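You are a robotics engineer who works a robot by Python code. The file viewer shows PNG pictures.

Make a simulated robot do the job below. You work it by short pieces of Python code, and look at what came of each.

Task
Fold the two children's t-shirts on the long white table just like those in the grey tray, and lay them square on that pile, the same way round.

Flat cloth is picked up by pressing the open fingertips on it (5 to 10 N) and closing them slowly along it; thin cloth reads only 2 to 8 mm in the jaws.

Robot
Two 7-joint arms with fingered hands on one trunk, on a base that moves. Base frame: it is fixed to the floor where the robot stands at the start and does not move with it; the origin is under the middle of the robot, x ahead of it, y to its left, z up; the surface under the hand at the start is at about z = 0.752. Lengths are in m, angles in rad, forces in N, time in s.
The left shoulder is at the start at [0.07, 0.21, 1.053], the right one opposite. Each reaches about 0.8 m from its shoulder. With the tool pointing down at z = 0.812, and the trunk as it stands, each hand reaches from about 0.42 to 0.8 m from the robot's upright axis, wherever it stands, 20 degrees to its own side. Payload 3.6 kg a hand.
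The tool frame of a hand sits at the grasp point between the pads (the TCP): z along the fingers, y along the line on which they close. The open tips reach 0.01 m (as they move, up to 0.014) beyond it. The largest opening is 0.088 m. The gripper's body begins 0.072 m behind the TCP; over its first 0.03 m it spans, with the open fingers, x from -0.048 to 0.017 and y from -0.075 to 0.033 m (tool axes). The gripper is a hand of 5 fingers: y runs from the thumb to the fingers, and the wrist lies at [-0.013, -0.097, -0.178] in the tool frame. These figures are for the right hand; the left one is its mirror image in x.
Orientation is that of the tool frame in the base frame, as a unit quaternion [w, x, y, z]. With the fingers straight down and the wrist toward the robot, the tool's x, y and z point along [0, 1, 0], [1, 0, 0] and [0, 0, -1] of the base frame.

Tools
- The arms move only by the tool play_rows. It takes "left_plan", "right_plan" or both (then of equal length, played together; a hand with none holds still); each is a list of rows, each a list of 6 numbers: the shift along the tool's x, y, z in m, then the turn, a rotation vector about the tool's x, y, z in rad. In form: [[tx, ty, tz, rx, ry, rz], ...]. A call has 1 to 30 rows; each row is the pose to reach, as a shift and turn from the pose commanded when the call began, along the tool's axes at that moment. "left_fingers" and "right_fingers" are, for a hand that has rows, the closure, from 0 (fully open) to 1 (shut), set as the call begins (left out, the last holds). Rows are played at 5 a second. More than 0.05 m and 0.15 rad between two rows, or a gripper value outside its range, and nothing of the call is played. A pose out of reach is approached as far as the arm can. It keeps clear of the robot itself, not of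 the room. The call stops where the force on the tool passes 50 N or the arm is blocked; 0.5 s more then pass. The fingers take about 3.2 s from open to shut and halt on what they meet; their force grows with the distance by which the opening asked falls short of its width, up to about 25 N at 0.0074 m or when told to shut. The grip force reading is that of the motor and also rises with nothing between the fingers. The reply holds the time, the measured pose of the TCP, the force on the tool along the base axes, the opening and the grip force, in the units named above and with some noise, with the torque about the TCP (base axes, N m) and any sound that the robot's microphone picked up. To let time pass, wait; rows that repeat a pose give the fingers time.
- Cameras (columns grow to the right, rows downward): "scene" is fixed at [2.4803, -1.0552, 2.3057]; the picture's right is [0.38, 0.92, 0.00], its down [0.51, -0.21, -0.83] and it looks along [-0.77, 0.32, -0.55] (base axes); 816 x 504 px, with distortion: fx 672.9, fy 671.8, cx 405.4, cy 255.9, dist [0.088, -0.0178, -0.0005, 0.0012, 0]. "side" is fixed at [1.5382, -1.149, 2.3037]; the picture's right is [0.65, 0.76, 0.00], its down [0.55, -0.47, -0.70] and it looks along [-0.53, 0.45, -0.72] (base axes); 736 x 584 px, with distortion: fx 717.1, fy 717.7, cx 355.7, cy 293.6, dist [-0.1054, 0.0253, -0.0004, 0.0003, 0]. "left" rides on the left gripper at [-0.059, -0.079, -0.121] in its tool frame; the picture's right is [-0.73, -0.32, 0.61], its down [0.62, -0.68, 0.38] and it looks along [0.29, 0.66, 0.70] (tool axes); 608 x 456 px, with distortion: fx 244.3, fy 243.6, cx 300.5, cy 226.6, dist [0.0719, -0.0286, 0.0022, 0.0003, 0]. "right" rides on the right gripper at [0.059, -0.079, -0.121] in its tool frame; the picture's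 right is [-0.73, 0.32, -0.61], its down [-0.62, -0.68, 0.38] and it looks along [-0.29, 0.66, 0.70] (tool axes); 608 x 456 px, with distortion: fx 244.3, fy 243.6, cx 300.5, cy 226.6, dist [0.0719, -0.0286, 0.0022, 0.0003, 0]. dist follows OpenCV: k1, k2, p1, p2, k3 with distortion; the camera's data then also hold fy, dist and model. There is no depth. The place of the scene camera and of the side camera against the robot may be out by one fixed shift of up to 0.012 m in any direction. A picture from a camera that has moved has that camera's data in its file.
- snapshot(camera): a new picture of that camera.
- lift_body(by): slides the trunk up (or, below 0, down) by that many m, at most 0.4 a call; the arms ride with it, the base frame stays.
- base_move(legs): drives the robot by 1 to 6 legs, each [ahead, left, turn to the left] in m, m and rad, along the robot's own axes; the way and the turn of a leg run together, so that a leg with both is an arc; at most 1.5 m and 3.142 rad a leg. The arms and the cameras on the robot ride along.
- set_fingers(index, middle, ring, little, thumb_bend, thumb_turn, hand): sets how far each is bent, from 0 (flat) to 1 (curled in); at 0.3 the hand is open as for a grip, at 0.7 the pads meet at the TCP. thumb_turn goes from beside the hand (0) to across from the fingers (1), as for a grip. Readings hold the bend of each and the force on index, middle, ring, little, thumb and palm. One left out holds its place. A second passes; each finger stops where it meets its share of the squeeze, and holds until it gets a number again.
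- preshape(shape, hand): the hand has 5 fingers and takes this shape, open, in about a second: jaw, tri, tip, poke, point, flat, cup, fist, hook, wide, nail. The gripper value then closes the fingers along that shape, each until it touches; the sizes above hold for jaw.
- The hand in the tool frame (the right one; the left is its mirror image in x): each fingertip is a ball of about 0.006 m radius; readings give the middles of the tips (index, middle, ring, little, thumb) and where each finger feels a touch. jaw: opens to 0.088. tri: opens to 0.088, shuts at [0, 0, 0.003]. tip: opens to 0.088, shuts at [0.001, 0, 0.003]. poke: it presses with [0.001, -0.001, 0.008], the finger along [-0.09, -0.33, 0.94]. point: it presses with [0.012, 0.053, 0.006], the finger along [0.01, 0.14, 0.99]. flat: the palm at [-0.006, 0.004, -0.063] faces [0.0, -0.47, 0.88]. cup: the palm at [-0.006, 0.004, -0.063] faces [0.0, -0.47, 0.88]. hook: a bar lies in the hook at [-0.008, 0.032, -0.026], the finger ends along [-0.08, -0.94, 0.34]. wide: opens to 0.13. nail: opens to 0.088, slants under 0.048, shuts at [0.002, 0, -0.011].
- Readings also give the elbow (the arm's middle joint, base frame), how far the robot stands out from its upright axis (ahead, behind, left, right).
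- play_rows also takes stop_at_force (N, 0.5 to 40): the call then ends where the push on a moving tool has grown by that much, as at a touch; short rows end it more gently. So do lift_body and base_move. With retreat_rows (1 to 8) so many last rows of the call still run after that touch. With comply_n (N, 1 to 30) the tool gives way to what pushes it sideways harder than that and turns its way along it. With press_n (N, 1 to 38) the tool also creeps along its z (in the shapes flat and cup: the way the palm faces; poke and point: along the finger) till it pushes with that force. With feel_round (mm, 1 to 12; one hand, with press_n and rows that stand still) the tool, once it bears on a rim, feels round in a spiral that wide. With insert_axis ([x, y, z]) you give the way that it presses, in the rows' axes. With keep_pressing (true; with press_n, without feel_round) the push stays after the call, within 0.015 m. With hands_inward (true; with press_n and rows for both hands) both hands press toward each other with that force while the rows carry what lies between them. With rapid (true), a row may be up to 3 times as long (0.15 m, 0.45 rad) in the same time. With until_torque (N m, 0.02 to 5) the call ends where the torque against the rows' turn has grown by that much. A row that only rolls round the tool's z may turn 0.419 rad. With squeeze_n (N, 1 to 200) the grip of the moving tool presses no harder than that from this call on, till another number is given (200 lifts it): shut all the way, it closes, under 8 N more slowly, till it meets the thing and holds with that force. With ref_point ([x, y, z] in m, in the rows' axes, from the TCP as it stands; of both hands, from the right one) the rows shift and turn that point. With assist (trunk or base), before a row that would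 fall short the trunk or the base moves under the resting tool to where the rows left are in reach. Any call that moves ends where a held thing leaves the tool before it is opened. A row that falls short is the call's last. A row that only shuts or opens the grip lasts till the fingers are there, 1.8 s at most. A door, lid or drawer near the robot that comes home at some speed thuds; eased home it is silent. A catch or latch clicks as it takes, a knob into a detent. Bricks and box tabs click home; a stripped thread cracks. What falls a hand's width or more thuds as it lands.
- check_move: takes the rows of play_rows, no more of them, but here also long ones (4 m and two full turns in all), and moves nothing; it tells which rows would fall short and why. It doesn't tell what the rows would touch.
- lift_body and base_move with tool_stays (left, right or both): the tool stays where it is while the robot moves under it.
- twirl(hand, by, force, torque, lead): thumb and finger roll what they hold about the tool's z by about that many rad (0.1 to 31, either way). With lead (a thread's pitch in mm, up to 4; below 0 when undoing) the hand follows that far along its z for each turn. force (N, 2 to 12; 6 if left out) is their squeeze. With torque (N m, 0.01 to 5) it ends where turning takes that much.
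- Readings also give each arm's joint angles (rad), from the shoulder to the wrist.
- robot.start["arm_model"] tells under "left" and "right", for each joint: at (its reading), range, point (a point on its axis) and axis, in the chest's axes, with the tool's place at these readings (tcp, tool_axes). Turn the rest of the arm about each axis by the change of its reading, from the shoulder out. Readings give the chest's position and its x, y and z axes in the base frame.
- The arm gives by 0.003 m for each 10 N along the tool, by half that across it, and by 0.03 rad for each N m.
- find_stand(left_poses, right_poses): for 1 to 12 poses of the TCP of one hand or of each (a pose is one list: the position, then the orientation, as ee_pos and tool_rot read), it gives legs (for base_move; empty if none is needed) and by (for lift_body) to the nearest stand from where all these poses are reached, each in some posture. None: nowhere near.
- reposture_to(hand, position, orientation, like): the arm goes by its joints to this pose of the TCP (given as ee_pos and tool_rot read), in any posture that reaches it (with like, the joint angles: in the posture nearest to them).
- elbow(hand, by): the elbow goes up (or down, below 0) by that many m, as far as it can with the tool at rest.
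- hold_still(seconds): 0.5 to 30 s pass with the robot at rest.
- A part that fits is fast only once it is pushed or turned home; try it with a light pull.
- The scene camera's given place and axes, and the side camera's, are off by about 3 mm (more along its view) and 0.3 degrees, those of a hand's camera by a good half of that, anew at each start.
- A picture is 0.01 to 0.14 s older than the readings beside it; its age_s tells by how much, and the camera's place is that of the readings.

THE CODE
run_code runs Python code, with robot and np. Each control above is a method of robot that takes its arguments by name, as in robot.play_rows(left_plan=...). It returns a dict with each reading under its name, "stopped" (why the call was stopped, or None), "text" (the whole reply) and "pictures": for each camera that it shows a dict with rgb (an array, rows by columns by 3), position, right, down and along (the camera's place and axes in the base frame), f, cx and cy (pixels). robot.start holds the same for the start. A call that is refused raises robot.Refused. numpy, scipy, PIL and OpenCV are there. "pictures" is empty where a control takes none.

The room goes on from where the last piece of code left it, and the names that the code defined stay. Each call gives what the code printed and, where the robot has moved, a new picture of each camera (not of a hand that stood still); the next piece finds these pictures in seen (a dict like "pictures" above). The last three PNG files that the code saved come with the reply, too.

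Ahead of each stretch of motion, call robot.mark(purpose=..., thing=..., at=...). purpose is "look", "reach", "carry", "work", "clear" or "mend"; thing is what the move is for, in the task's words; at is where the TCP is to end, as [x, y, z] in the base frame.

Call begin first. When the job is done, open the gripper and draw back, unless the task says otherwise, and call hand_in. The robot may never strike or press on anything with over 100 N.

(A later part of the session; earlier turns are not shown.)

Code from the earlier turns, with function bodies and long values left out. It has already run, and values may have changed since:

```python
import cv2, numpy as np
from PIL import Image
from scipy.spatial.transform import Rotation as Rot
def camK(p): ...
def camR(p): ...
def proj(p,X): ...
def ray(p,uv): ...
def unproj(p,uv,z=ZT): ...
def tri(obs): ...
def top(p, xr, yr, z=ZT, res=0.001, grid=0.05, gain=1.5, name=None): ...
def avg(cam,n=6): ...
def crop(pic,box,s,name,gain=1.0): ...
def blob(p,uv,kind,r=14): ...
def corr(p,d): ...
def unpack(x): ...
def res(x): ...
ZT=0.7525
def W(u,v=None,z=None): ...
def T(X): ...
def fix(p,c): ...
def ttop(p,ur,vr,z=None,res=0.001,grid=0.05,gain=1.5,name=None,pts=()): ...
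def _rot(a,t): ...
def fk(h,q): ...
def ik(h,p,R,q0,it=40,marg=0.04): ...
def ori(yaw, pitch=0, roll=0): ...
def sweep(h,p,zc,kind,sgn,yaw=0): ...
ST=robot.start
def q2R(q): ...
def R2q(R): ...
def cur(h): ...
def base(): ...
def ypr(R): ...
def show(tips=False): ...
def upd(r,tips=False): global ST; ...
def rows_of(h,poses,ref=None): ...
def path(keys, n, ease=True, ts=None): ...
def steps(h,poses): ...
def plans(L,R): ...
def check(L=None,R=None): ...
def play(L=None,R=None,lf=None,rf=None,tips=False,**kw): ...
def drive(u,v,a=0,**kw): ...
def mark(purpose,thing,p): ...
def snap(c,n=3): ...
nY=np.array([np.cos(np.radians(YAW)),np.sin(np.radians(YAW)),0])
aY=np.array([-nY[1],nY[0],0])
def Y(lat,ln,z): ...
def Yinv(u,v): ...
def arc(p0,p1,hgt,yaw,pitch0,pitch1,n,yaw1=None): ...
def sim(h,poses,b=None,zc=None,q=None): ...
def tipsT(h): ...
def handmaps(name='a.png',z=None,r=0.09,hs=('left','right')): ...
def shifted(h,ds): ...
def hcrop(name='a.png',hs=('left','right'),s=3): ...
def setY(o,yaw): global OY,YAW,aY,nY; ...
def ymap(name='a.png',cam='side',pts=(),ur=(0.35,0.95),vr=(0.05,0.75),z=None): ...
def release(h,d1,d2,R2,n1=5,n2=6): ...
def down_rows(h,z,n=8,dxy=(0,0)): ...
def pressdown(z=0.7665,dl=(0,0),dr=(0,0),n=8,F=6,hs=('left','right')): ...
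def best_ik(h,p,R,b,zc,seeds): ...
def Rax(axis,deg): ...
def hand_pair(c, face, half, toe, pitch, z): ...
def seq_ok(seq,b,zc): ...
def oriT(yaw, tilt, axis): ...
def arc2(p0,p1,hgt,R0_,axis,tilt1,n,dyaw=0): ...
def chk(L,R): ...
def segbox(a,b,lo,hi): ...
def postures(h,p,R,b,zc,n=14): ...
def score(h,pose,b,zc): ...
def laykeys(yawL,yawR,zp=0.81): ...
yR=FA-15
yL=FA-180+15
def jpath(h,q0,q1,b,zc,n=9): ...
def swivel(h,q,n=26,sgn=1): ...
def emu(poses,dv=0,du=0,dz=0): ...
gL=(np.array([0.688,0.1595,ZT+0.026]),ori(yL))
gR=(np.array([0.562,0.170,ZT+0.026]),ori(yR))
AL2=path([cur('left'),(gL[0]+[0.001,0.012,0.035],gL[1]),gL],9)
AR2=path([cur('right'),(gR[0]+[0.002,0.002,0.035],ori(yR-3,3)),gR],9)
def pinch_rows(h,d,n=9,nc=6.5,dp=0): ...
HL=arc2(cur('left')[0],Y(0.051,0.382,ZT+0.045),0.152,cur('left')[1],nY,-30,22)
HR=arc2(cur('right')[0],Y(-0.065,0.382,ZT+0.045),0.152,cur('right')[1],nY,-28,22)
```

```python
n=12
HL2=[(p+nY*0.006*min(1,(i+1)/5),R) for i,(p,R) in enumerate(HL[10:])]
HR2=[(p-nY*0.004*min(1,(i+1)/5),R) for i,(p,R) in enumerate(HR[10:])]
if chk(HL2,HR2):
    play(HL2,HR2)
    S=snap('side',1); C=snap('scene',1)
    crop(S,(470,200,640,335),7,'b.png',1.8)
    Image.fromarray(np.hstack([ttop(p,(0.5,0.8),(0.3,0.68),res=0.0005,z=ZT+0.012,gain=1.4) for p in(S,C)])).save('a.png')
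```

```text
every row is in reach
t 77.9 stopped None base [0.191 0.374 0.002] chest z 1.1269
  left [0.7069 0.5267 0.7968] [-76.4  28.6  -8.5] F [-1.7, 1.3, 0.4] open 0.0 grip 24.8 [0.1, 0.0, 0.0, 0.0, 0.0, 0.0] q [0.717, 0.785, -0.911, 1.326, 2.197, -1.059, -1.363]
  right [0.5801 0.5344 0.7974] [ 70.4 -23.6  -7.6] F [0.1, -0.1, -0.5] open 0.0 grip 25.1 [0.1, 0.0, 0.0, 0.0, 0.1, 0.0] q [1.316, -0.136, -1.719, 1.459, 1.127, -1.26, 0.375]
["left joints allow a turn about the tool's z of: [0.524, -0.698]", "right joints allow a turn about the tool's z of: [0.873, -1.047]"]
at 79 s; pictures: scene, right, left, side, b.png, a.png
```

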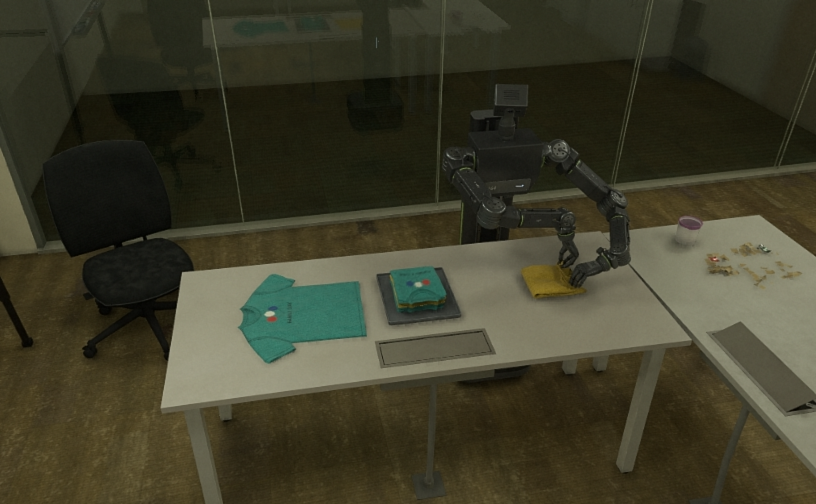

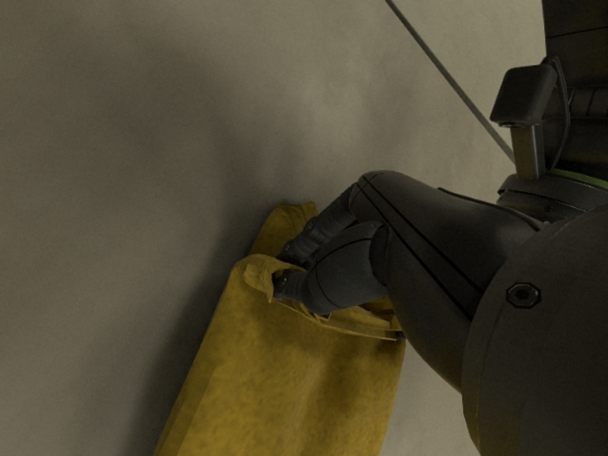

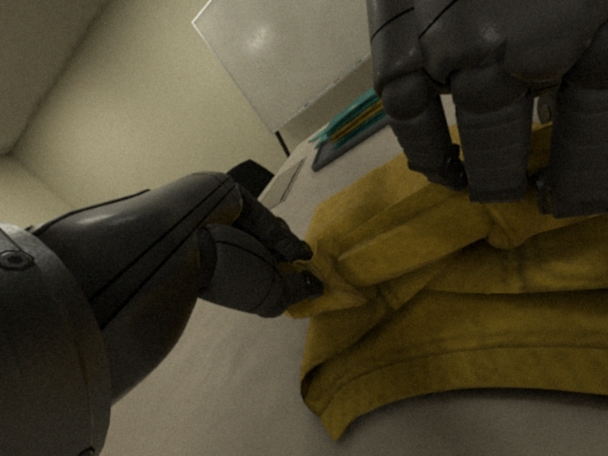

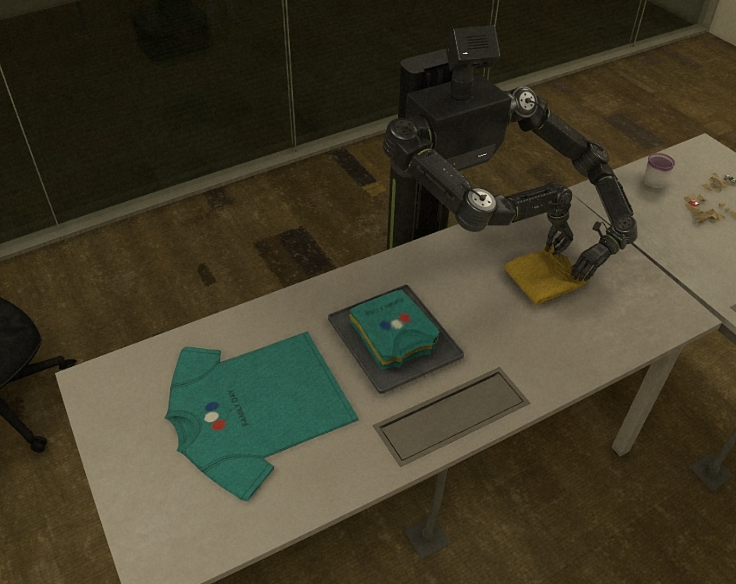

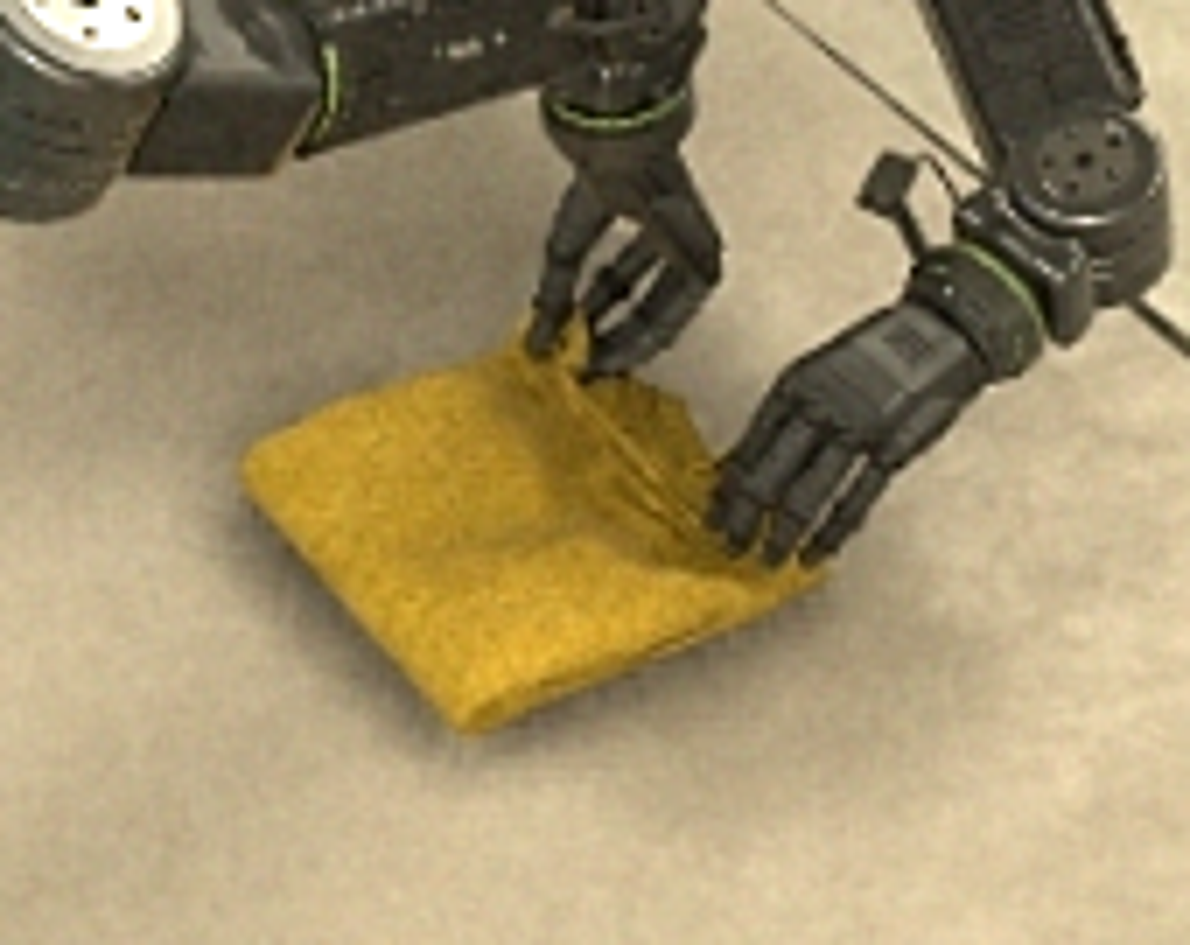

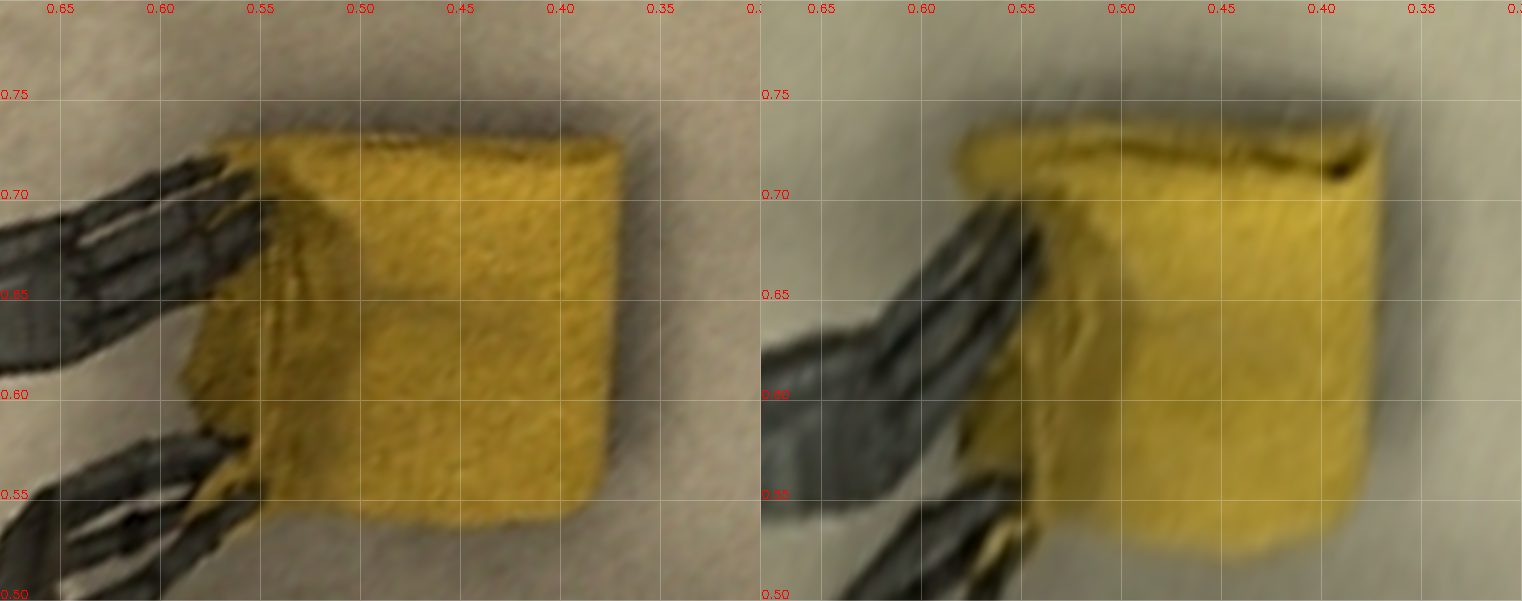

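```python
def seq(h,keys,n,ts=None,ease=True):
    p,R=cur(h); return path([(p,R)]+[(p+a*aY+l*nY+[0,0,z],Rax(nY,t)@R) for a,l,z,t in keys],n,ts=ts,ease=ease)
L1=seq('left',[(0.018,0,-0.010,-8)],4); R1=seq('right',[(0.018,0.002,-0.010,-10)],4)
mark('work','yellow t-shirt',L1[-1][0])
if chk(L1,R1): play(L1,R1)
L2=seq('left',[(0.006,0,0.003,0),(0.022,0,0.009,0),(0.045,0,0.022,3),(0.05,0,0.07,20)],12,ts=[0,0.22,0.45,0.68,1],ease=False)
R2=seq('right',[(0.006,0,0.003,0),(0.022,0,0.009,0),(0.042,0,0.022,3),(0.045,0,0.07,20)],12,ts=[0,0.22,0.45,0.68,1],ease=False)
print(steps('left',L2),steps('right',R2))
if chk(L2,R2):
    mark('clear','yellow t-shirt',L2[-1][0]); play(L2,R2,0.54,0.54)
    S=snap('side',3); C=snap('scene',3)
    crop(S,(470,200,640,335),7,'b.png',1.8)
    Image.fromarray(np.hstack([ttop(p,(0.5,0.8),(0.3,0.68),res=0.0005,z=ZT+0.012,gain=1.4) for p in(S,C)])).save('a.png')
```

```text
every row is in reach
t 81.3 stopped None base [0.191 0.374 0.002] chest z 1.1269
  left [0.7074 0.5442 0.7876] [-75.1  36.4 -11.2] F [-1.5, 1.4, 0.3] open 0.0 grip 25.1 [0.0, 0.0, 0.0, 0.0, 0.0, 0.1] q [0.656, 0.737, -0.824, 1.162, 2.328, -1.189, -1.532]
  right [0.5827 0.5524 0.7878] [ 68.8 -33.5 -10.8] F [-0.1, -0.1, -1.6] open 0.0 grip 25.0 [0.0, 0.0, 0.0, 0.1, 0.0, 0.1] q [1.304, -0.337, -1.751, 1.166, 1.201, -1.377, 0.26]
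["left joints allow a turn about the tool's z of: [0.349, -0.873]", "right joints allow a turn about the tool's z of: [0.349, -0.524]"]
(np.float64(0.01610523824061023), 0.07726718042683234) (np.float64(0.01610204903528559), 0.07726718042683237)
right hand would fall short: row 6, 7, 8 (row 6: joint 2, 6 at its end (1 is at the shoulder); short by 0.008 m and 0.017 rad; another posture of the arm reaches the last pose; with assist the robot looks for a place from which the rows are in reach)
at 82 s; pictures: scene, right, left, side
```

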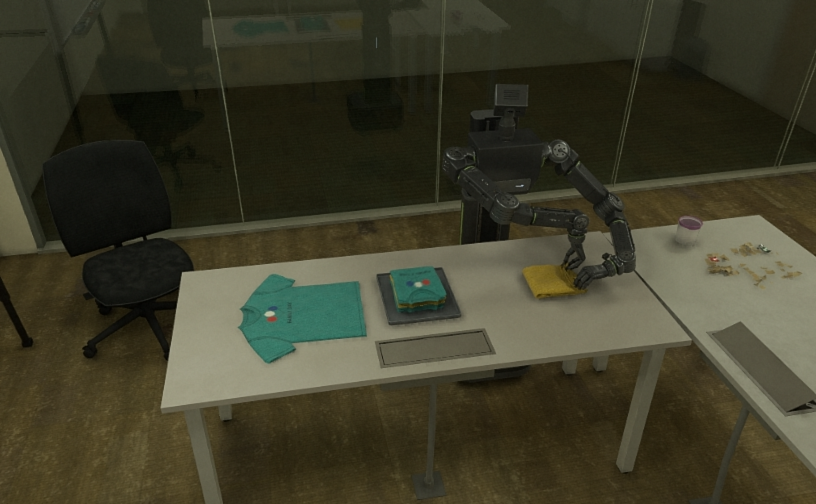

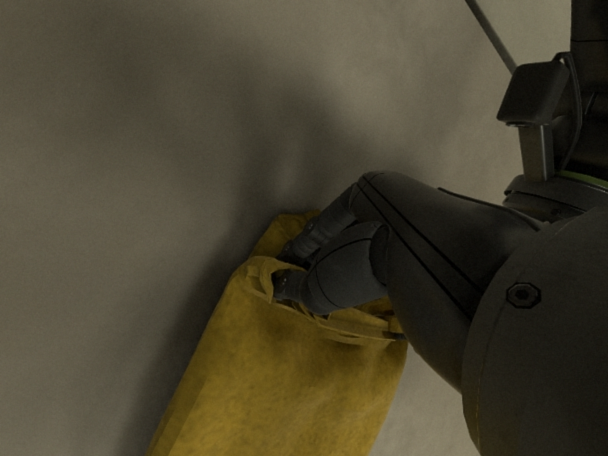

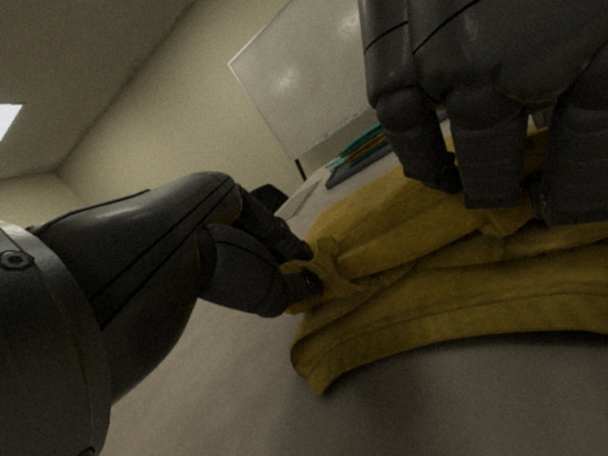

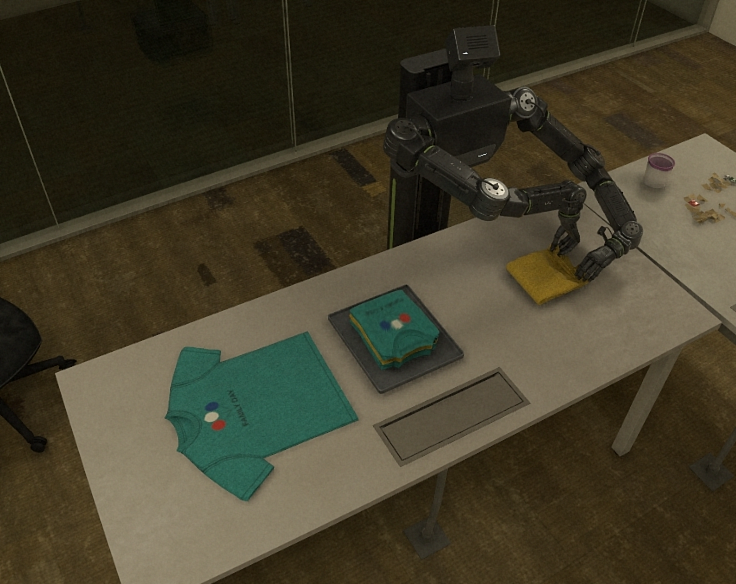

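```python
L2=seq('left',[(0.006,0,0.003,0),(0.022,0,0.009,0),(0.042,0,0.024,4),(0.03,0,0.075,24)],12,ts=[0,0.22,0.45,0.68,1],ease=False)
R2=seq('right',[(0.005,0,0.003,1),(0.018,0,0.009,5),(0.036,0,0.024,12),(0.025,0,0.075,28)],12,ts=[0,0.22,0.45,0.68,1],ease=False)
print(steps('left',L2),steps('right',R2))
if chk(L2,R2):
    mark('clear','yellow t-shirt',L2[-1][0]); play(L2,R2,0.54,0.54)
    S=snap('side',3); C=snap('scene',3)
    crop(S,(470,200,640,335),7,'b.png',1.8)
    Image.fromarray(np.hstack([ttop(p,(0.5,0.8),(0.3,0.68),res=0.0005,z=ZT+0.012,gain=1.4) for p in(S,C)])).save('a.png')
```

```text
(np.float64(0.018288081472243534), 0.09090256520803837) (np.float64(0.018057468735499408), 0.07272205216643036)
every row is in reach
t 85.6 stopped None base [0.191 0.374 0.002] chest z 1.1273
  left [0.7093 0.5742 0.8625] [-78.1  13.3  -4. ] F [-0.1, 0.3, -0.2] open 0.0409 grip 0.1 [0.0, 0.0, 0.1, 0.1, 0.0, 0.0] q [0.918, 0.944, -0.977, 1.522, 1.983, -1.131, -1.059]
  right [0.5834 0.5769 0.8628] [71.7 -6.8 -2.8] F [-1.0, -0.1, 0.1] open 0.0401 grip 0.1 [0.0, 0.0, 0.0, 0.1, 0.0, 0.0] q [1.337, -0.065, -1.58, 1.592, 1.073, -1.114, 0.44]
["left joints allow a turn about the tool's z of: [0.524, -3.491]", "right joints allow a turn about the tool's z of: [1.047, -1.222]"]
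at 86 s; pictures: scene, right, left, side, b.png, a.png
```

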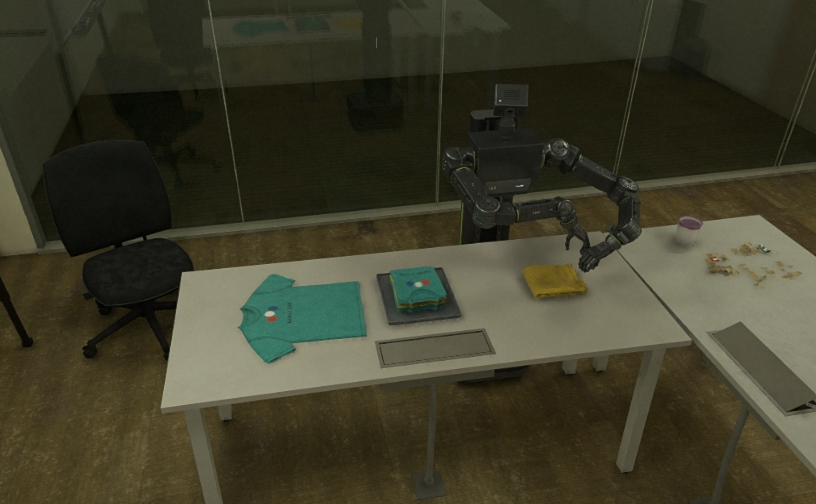

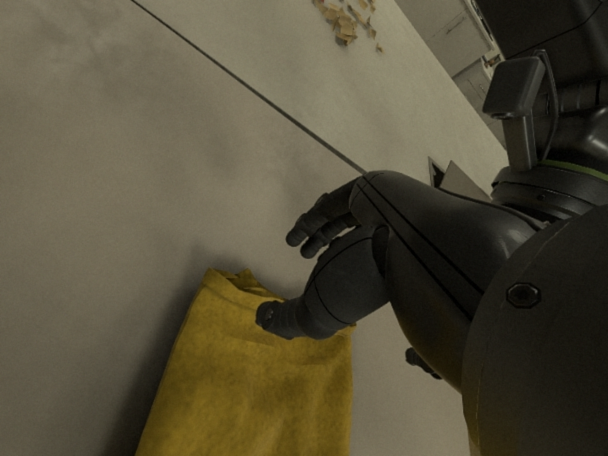

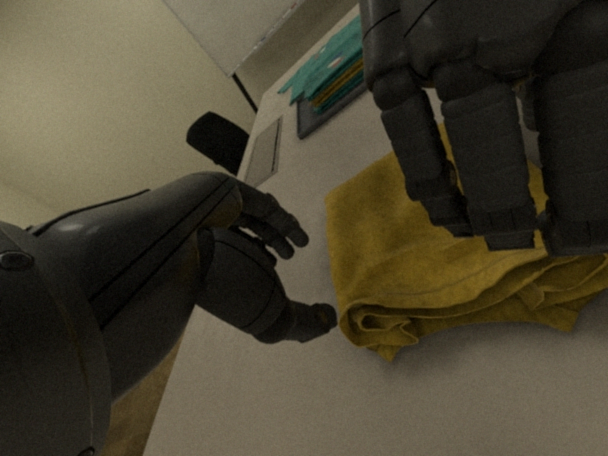

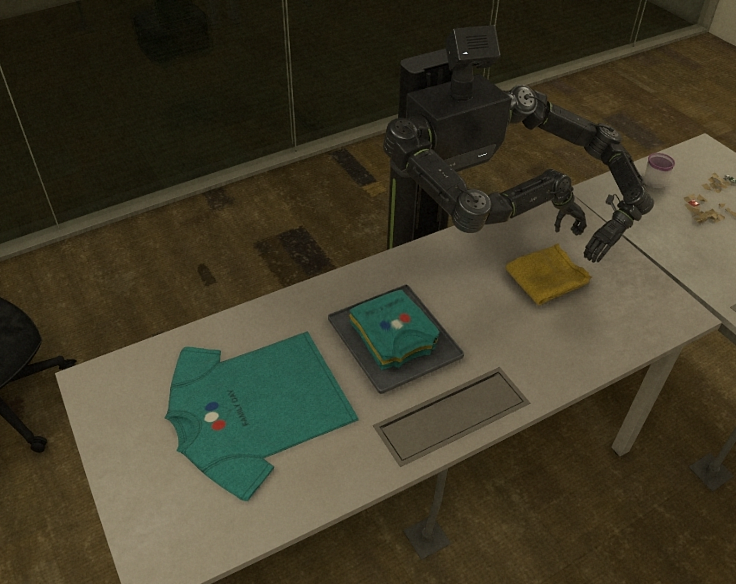

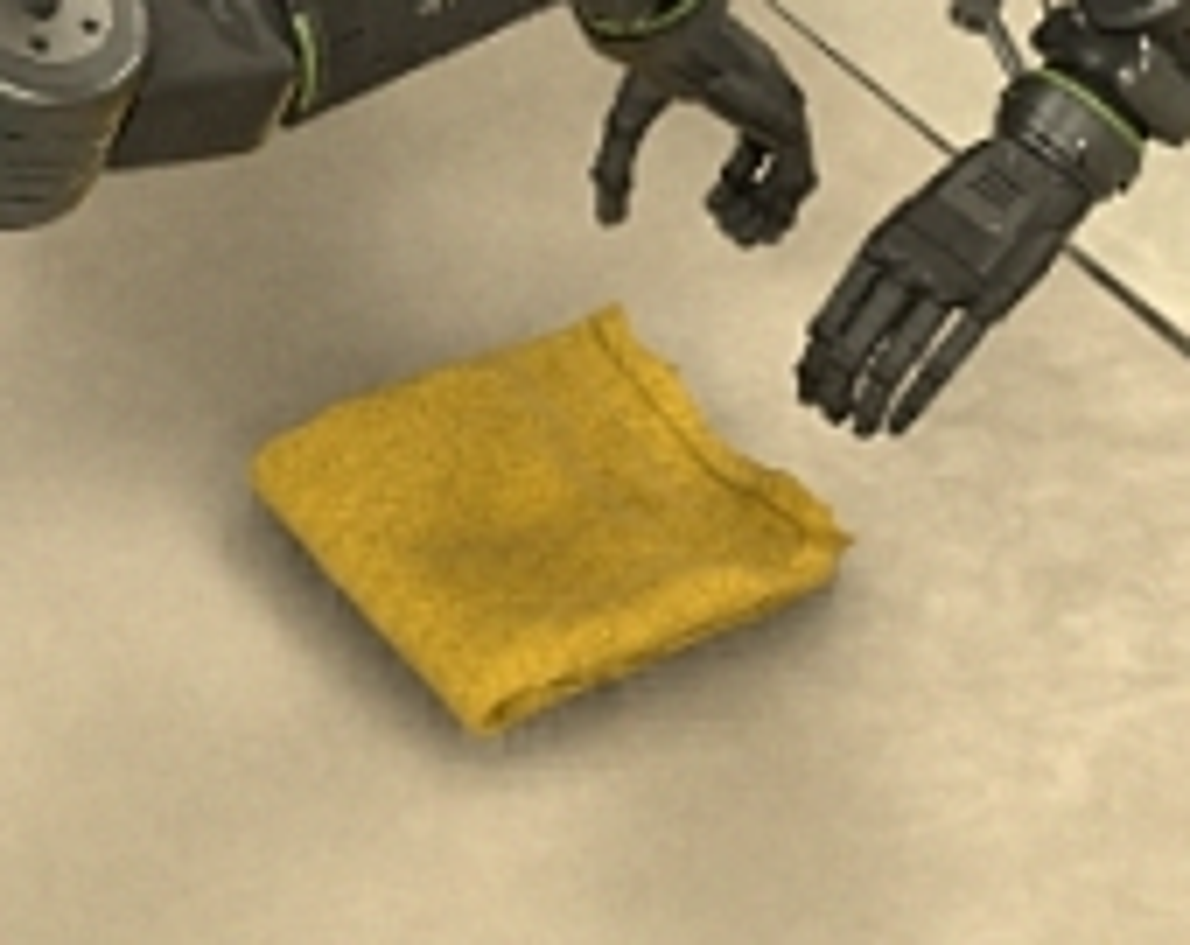

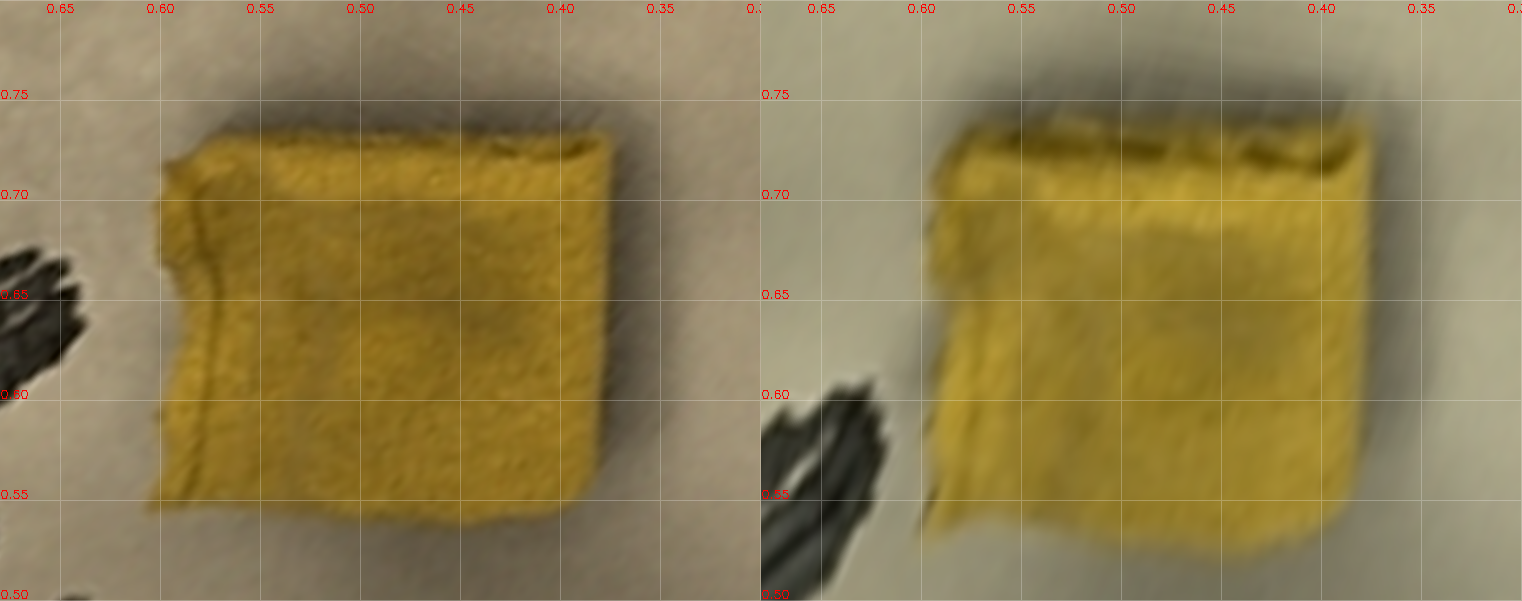

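```python
def rebase(poses,b1,zc1,b0=None,zc0=None):
    # poses meant for stand b1/zc1, expressed as they would be from the present stand
    b0=b0 or base(); zc0=zc0 or ST['chest position'][2]
    R=Rot.from_euler('z',b0[2]-b1[2]).as_matrix()
    return [(R@(np.array(p)-[b1[0],b1[1],zc1])+[b0[0],b0[1],zc0],R@M) for p,M in poses]
def chk2(L,R):
    t=robot.check_move(**plans(L,R))['text']
    t='\n'.join(l[:260] for l in t.split('\n') if 'fingertips' not in l); print(t); return 'would fall short' not in t
setY((0.643,0.3785),-3.4)   # origin: middle of the fold's outer edge
yL=-81.4; yR=74.6
def grip(c,face,tilt,spread=0.0585,yl=None,yr=None,face0=86.6):
    # c: middle between the hands; face: direction from the fold to the collar; tilt: tool z leans toward the collar
    f=np.array([np.cos(np.radians(face)),np.sin(np.radians(face)),0]); l=np.array([-f[1],f[0],0]); c=np.array(c,float); Rp=Rax(l,-tilt)
    return f,l,c,Rp
def yel(c,turn,tilt):
    # turn: rotation since the pick-up (deg); tilt>0: tool z leans to where the hands faced the hem side (+u on the pile)
    Rz=Rax([0,0,1],turn); n=Rz@nY; Rp=Rax(n,-tilt); c=np.array(c,float)
    return (c+0.0585*n,Rp@Rz@ori(yL)),(c-0.0585*n,Rp@Rz@ori(yR))
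pick=[yel(Y(0,0.06,0.86),0,0),yel(Y(0,0.01,0.80),0,0),yel(Y(0,0.01,0.762),0,0),yel(Y(0,0.03,0.764),0,0),yel(Y(0,0.05,0.85),0,0),yel(Y(0,0.09,0.93),0,5)]
def lay(zp): return [yel((0.66,-0.03,zp+0.235),70,10),yel((0.72,-0.058,zp+0.225),93.4,15),yel((0.67,-0.058,zp+0.165),93.4,22),yel((0.61,-0.058,zp+0.10),93.4,30),yel((0.545,-0.058,zp+0.035),93.4,35),yel((0.51,-0.058,zp+0.045),93.4,35),yel((0.48,-0.058,zp+0.10),93.4,20)]
print(lay(0.81)[-2][0][1][:,2],lay(0.81)[-2][0][0],lay(0.81)[-2][1][0])
for b1,zc1 in[((0.17,-0.25,0.7),1.25),((0.2,-0.32,0.8),1.25),((0.17,-0.18,0.55),1.25),((0.2,-0.25,0.7),1.2)]:
    K=lay(0.81); L=[k[0] for k in pick]+rebase([k[0] for k in K],b1,zc1); R=[k[1] for k in pick]+rebase([k[1] for k in K],b1,zc1)
    print(b1,zc1); chk2(L,R)
```

```text
[ 5.73576436e-01  3.78435280e-17 -8.19152044e-01] [5.10e-01 5.00e-04 8.55e-01] [ 0.51   -0.1165  0.855 ]
(0.17, -0.25, 0.7) 1.25
every row is in reach
(0.2, -0.32, 0.8) 1.25
every row is in reach
(0.17, -0.18, 0.55) 1.25
every row is in reach
(0.2, -0.25, 0.7) 1.2
every row is in reach
at 86 s; pictures: scene, side
```

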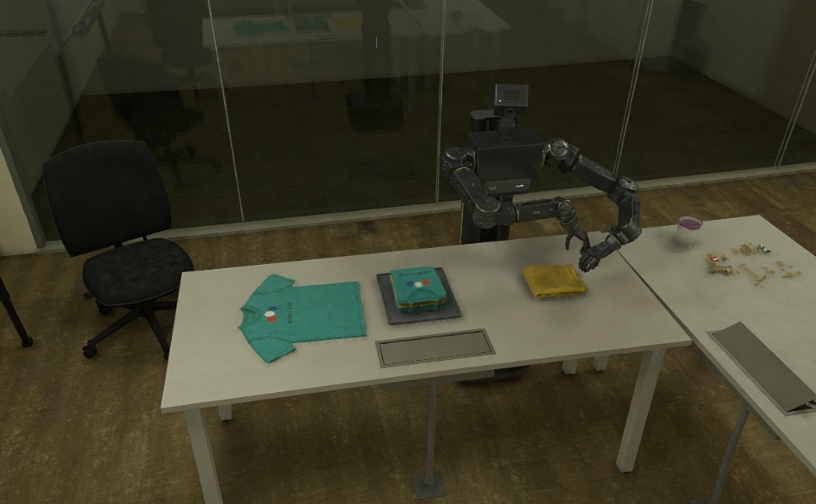

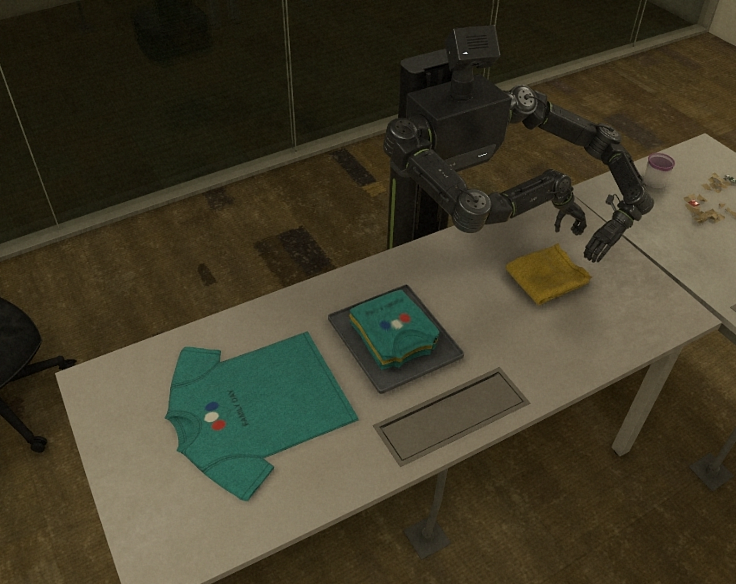

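```python
gL=(Y(0.060,0.0105,ZT+0.045),ori(yL)); gR=(Y(-0.062,0.0105,ZT+0.045),ori(yR))
AL=path([cur('left'),(Y(0.059,0.06,0.85),ori(yL,3)),gL],10); AR=path([cur('right'),(Y(-0.062,0.06,0.85),ori(yR,-1)),gR],10)
mark('reach','yellow t-shirt',gL[0])
if chk(AL,AR):
    play(AL,AR,0.58,0.58); handmaps(z=ZT+0.012)
```

```text
every row is in reach
t 89.0 stopped None base [0.191 0.374 0.002] chest z 1.127
  left [0.704  0.3853 0.7976] [-81.5   0.2   0.4] F [0.2, -0.4, 0.3] open 0.0372 grip 0.1 [0.1, 0.0, 0.0, 0.0, 0.1, 0.1] q [1.031, 0.504, -1.267, 1.525, 1.428, -0.997, -0.567]
  right [0.5831 0.3935 0.7958] [74.7  0.6  0.1] F [-0.5, -0.2, 0.5] open 0.0365 grip 0.0 [0.1, 0.0, 0.0, 0.0, 0.0, 0.0] q [1.157, 0.6, -1.627, 2.018, 1.018, -0.815, 0.195]
["left joints allow a turn about the tool's z of: [1.047, -1.047]", "right joints allow a turn about the tool's z of: [0.873, -1.745]"]
at 89 s; pictures: scene, right, left, side, a.png
```

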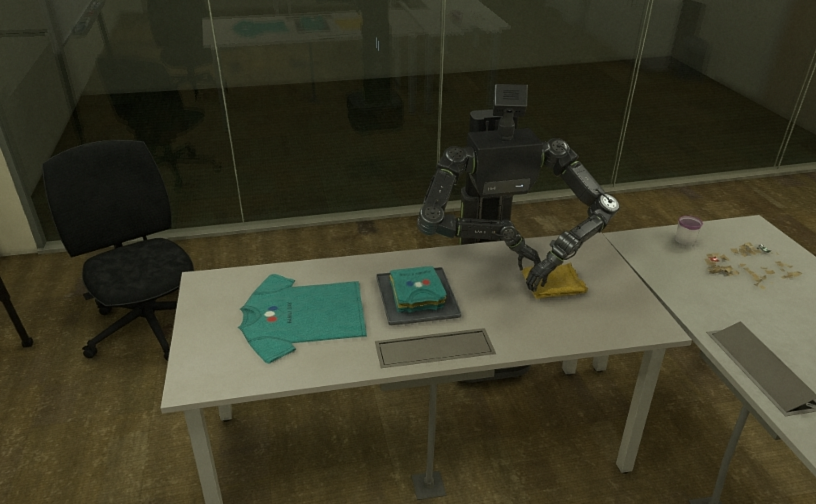

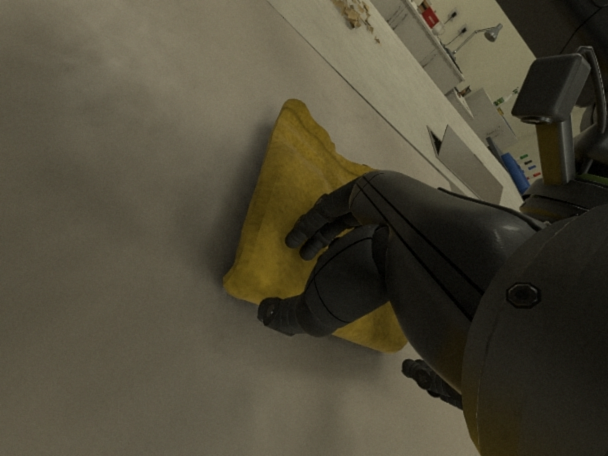

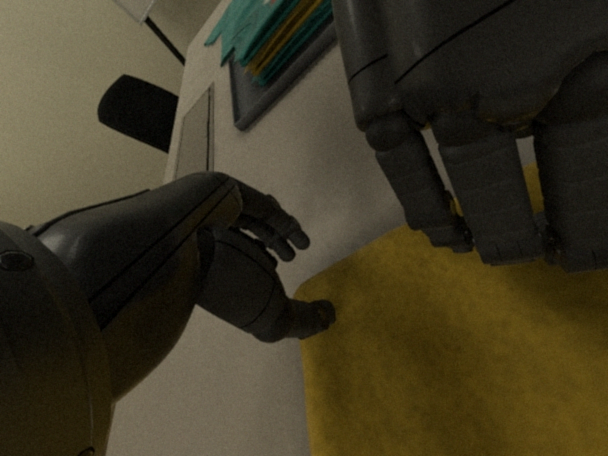

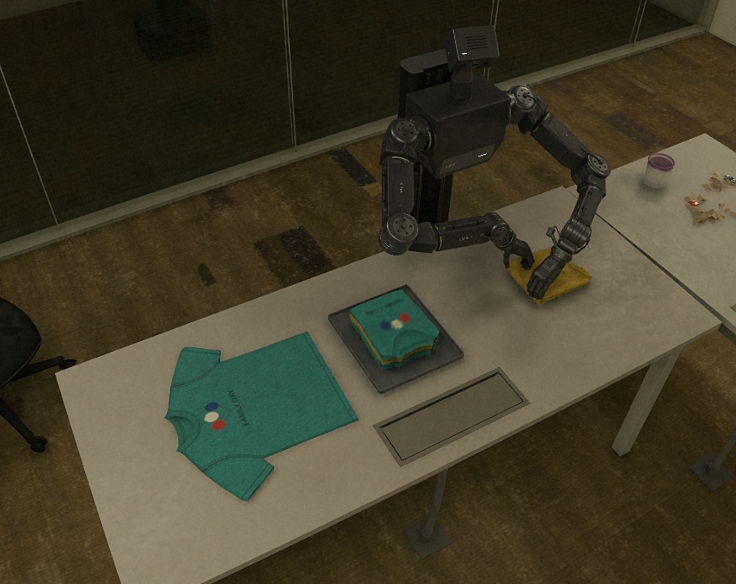

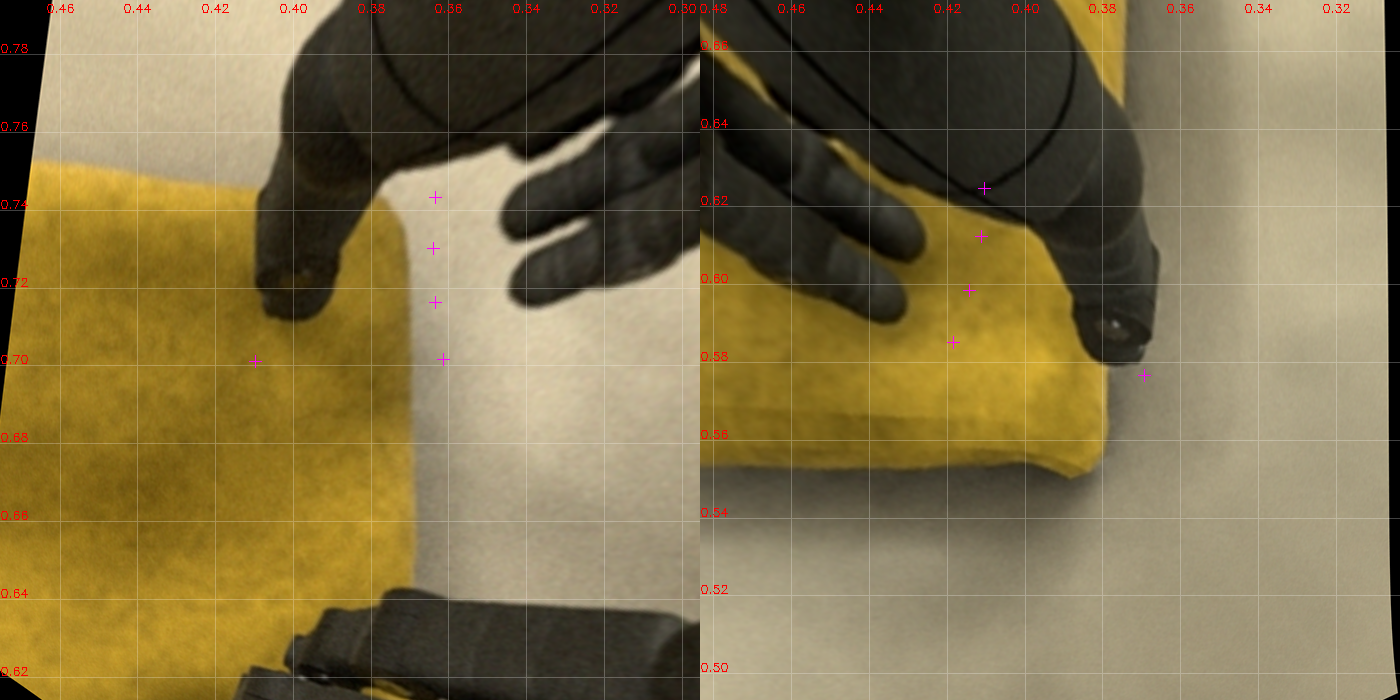

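```python
def down2(h,z,dp,dxy=(0,0),n=9):
    p,R=cur(h); d=np.array([dxy[0],dxy[1],z-p[2]]); return [(p+d*k,R@Rot.from_euler('x',-dp*min(1,k*1.3),degrees=True).as_matrix()) for k in ([0.25,0.55,0.8,0.95]+[1]*(n-4))]
mark('reach','yellow t-shirt',[0.704,0.383,0.766])
play(down2('left',0.770,-3,(0,-0.002)),down2('right',0.770,6,(0,-0.003)),press_n=7); hcrop('b.png')
if min(ST['left_force'][2],ST['right_force'][2])>3.5:
    mark('work','yellow t-shirt',[0.70,0.40,0.766])
    play(pinch_rows('left',-0.018,9,6),pinch_rows('right',0.020,9,6),1.0,1.0,press_n=7); hcrop('a.png')
    print(Yinv(*cur('left')[0][:2]),Yinv(*cur('right')[0][:2]))
```

```text
t 91.0 stopped None base [0.191 0.374 0.002] chest z 1.1271
  left [0.7035 0.3837 0.7665] [-81.4  -3.4   0.2] F [0.2, 0.1, 8.4] open 0.0361 grip 0.2 [0.1, 0.0, 0.0, 0.1, 0.0, 0.0] q [1.016, 0.452, -1.306, 1.445, 1.381, -1.0, -0.574]
  right [0.5823 0.3903 0.7692] [74.7  6.5  0.2] F [-0.2, 0.0, 2.8] open 0.0365 grip 0.1 [0.0, 0.0, 0.0, 0.1, 0.0, 0.1] q [1.061, 0.649, -1.635, 1.984, 0.951, -0.651, 0.136]
["left joints allow a turn about the tool's z of: [1.047, -1.047]", "right joints allow a turn about the tool's z of: [1.047, -1.92]"]
at 91 s; pictures: scene, right, left, side, b.png
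```

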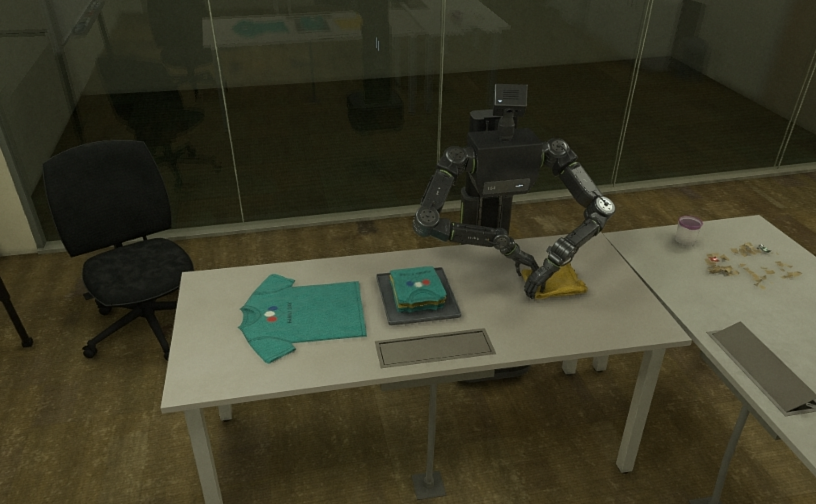

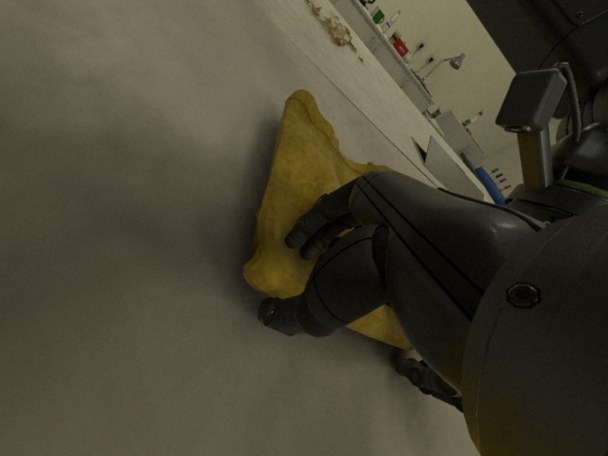

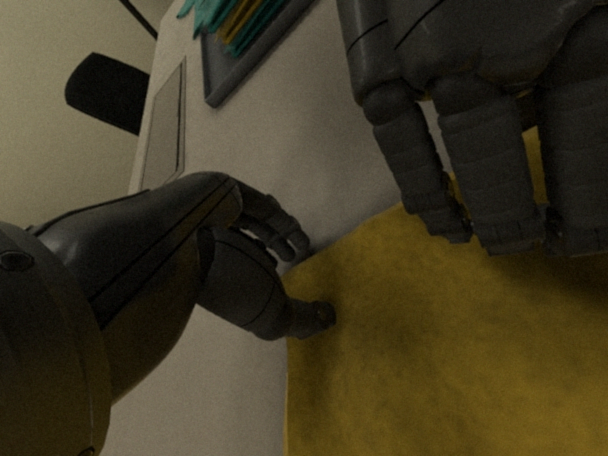

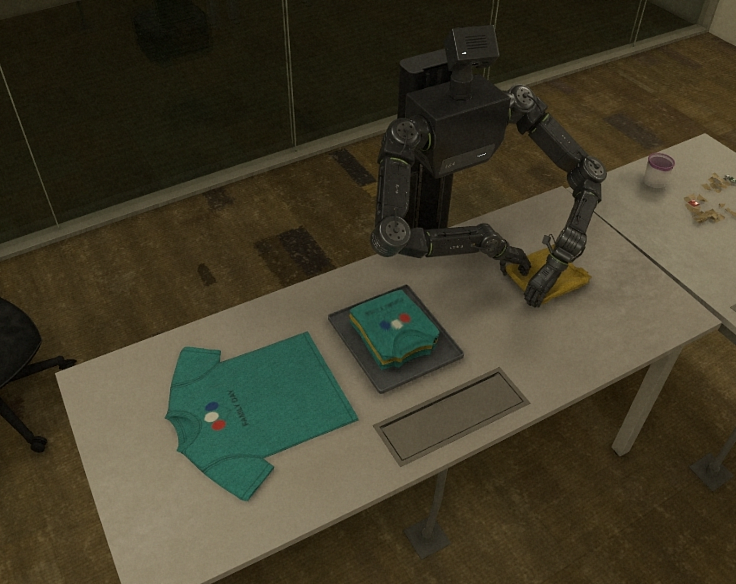

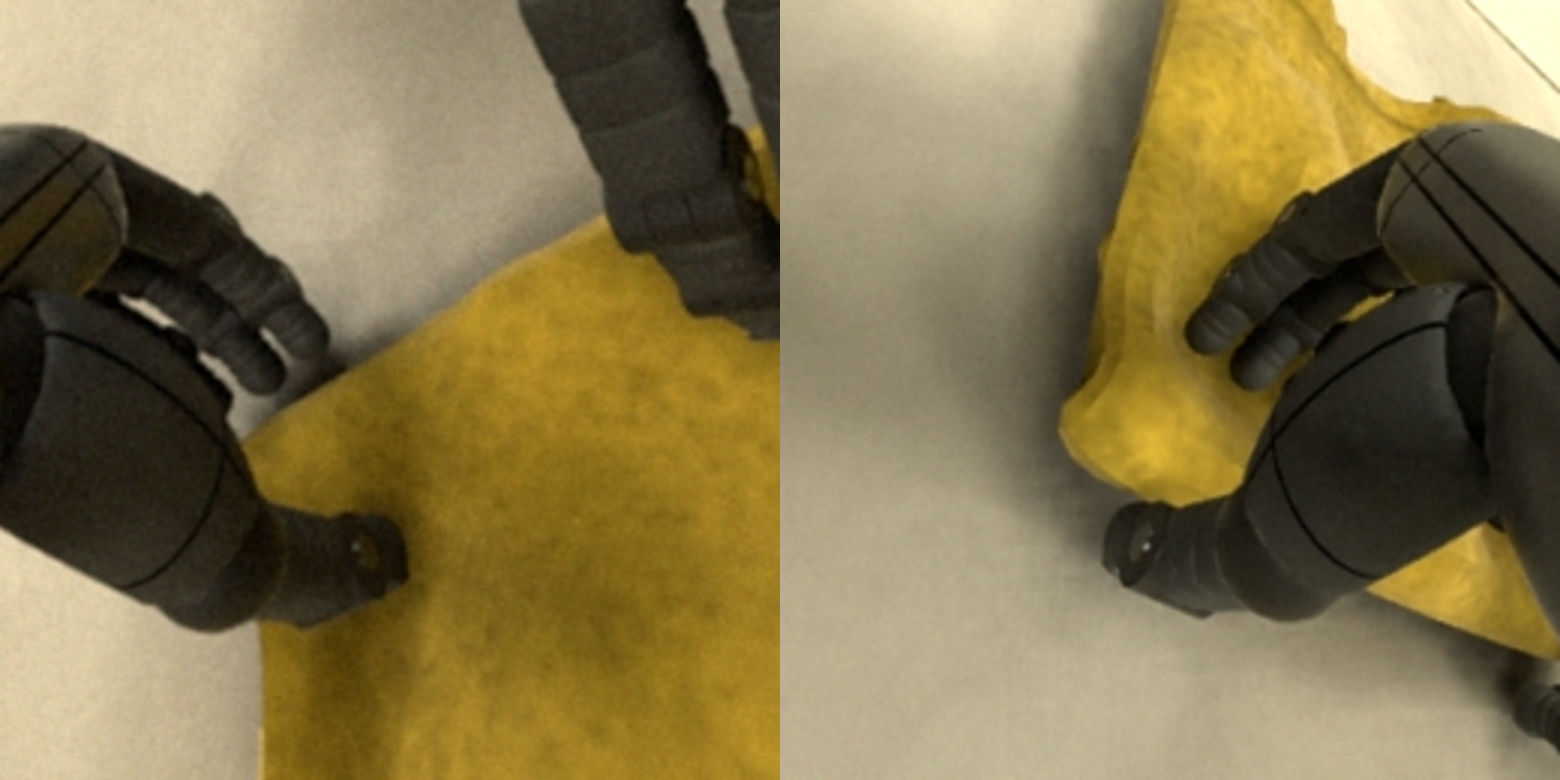

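```python
play(None,down2('right',cur('right')[0][2]-0.0025,3,n=6),press_n=8)
mark('work','yellow t-shirt',[0.70,0.40,0.766])
play(pinch_rows('left',-0.018,9,6),pinch_rows('right',0.020,9,6),1.0,1.0,press_n=7); hcrop('a.png')
print(Yinv(*cur('left')[0][:2]),Yinv(*cur('right')[0][:2]))
```

```text
t 92.9 stopped None base [0.191 0.374 0.002] chest z 1.1271
  left [0.7037 0.3837 0.7668] [-81.4  -3.4   0.2] F [1.1, 0.8, 8.0] open 0.0357 grip 0.1 [0.0, 0.0, 0.0, 0.0, 0.0, 0.0] q [1.016, 0.45, -1.304, 1.445, 1.381, -1.0, -0.576]
  right [0.5824 0.3908 0.7666] [74.9  9.4  0. ] F [-0.8, -1.8, 7.9] open 0.0365 grip 0.0 [0.0, 0.0, 0.1, 0.1, 3.6, 0.0] q [1.033, 0.67, -1.63, 1.983, 0.934, -0.583, 0.113]
["right joints allow a turn about the tool's z of: [1.047, -1.92]"]
t 95.7 stopped None base [0.191 0.374 0.002] chest z 1.1271
  left [0.7001 0.401  0.7675] [-81.5  -3.2   0.1] F [-1.3, -0.9, 7.7] open 0.0 grip 24.8 [0.0, 0.0, 0.1, 0.0, 0.0, 0.0] q [1.002, 0.503, -1.292, 1.482, 1.396, -1.002, -0.595]
  right [0.5872 0.4098 0.7693] [75.   9.6 -0. ] F [0.2, -1.4, 7.6] open 0.0 grip 25.1 [0.0, 0.0, 0.0, 0.0, 0.0, 0.0] q [1.033, 0.609, -1.616, 1.946, 0.923, -0.606, 0.136]
["left joints allow a turn about the tool's z of: [1.047, -1.047]", "right joints allow a turn about the tool's z of: [1.047, -1.92]"]
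[0.0557 0.0258] [-0.0575  0.0279]
at 99 s; pictures: scene, right, left, side, a.png
```

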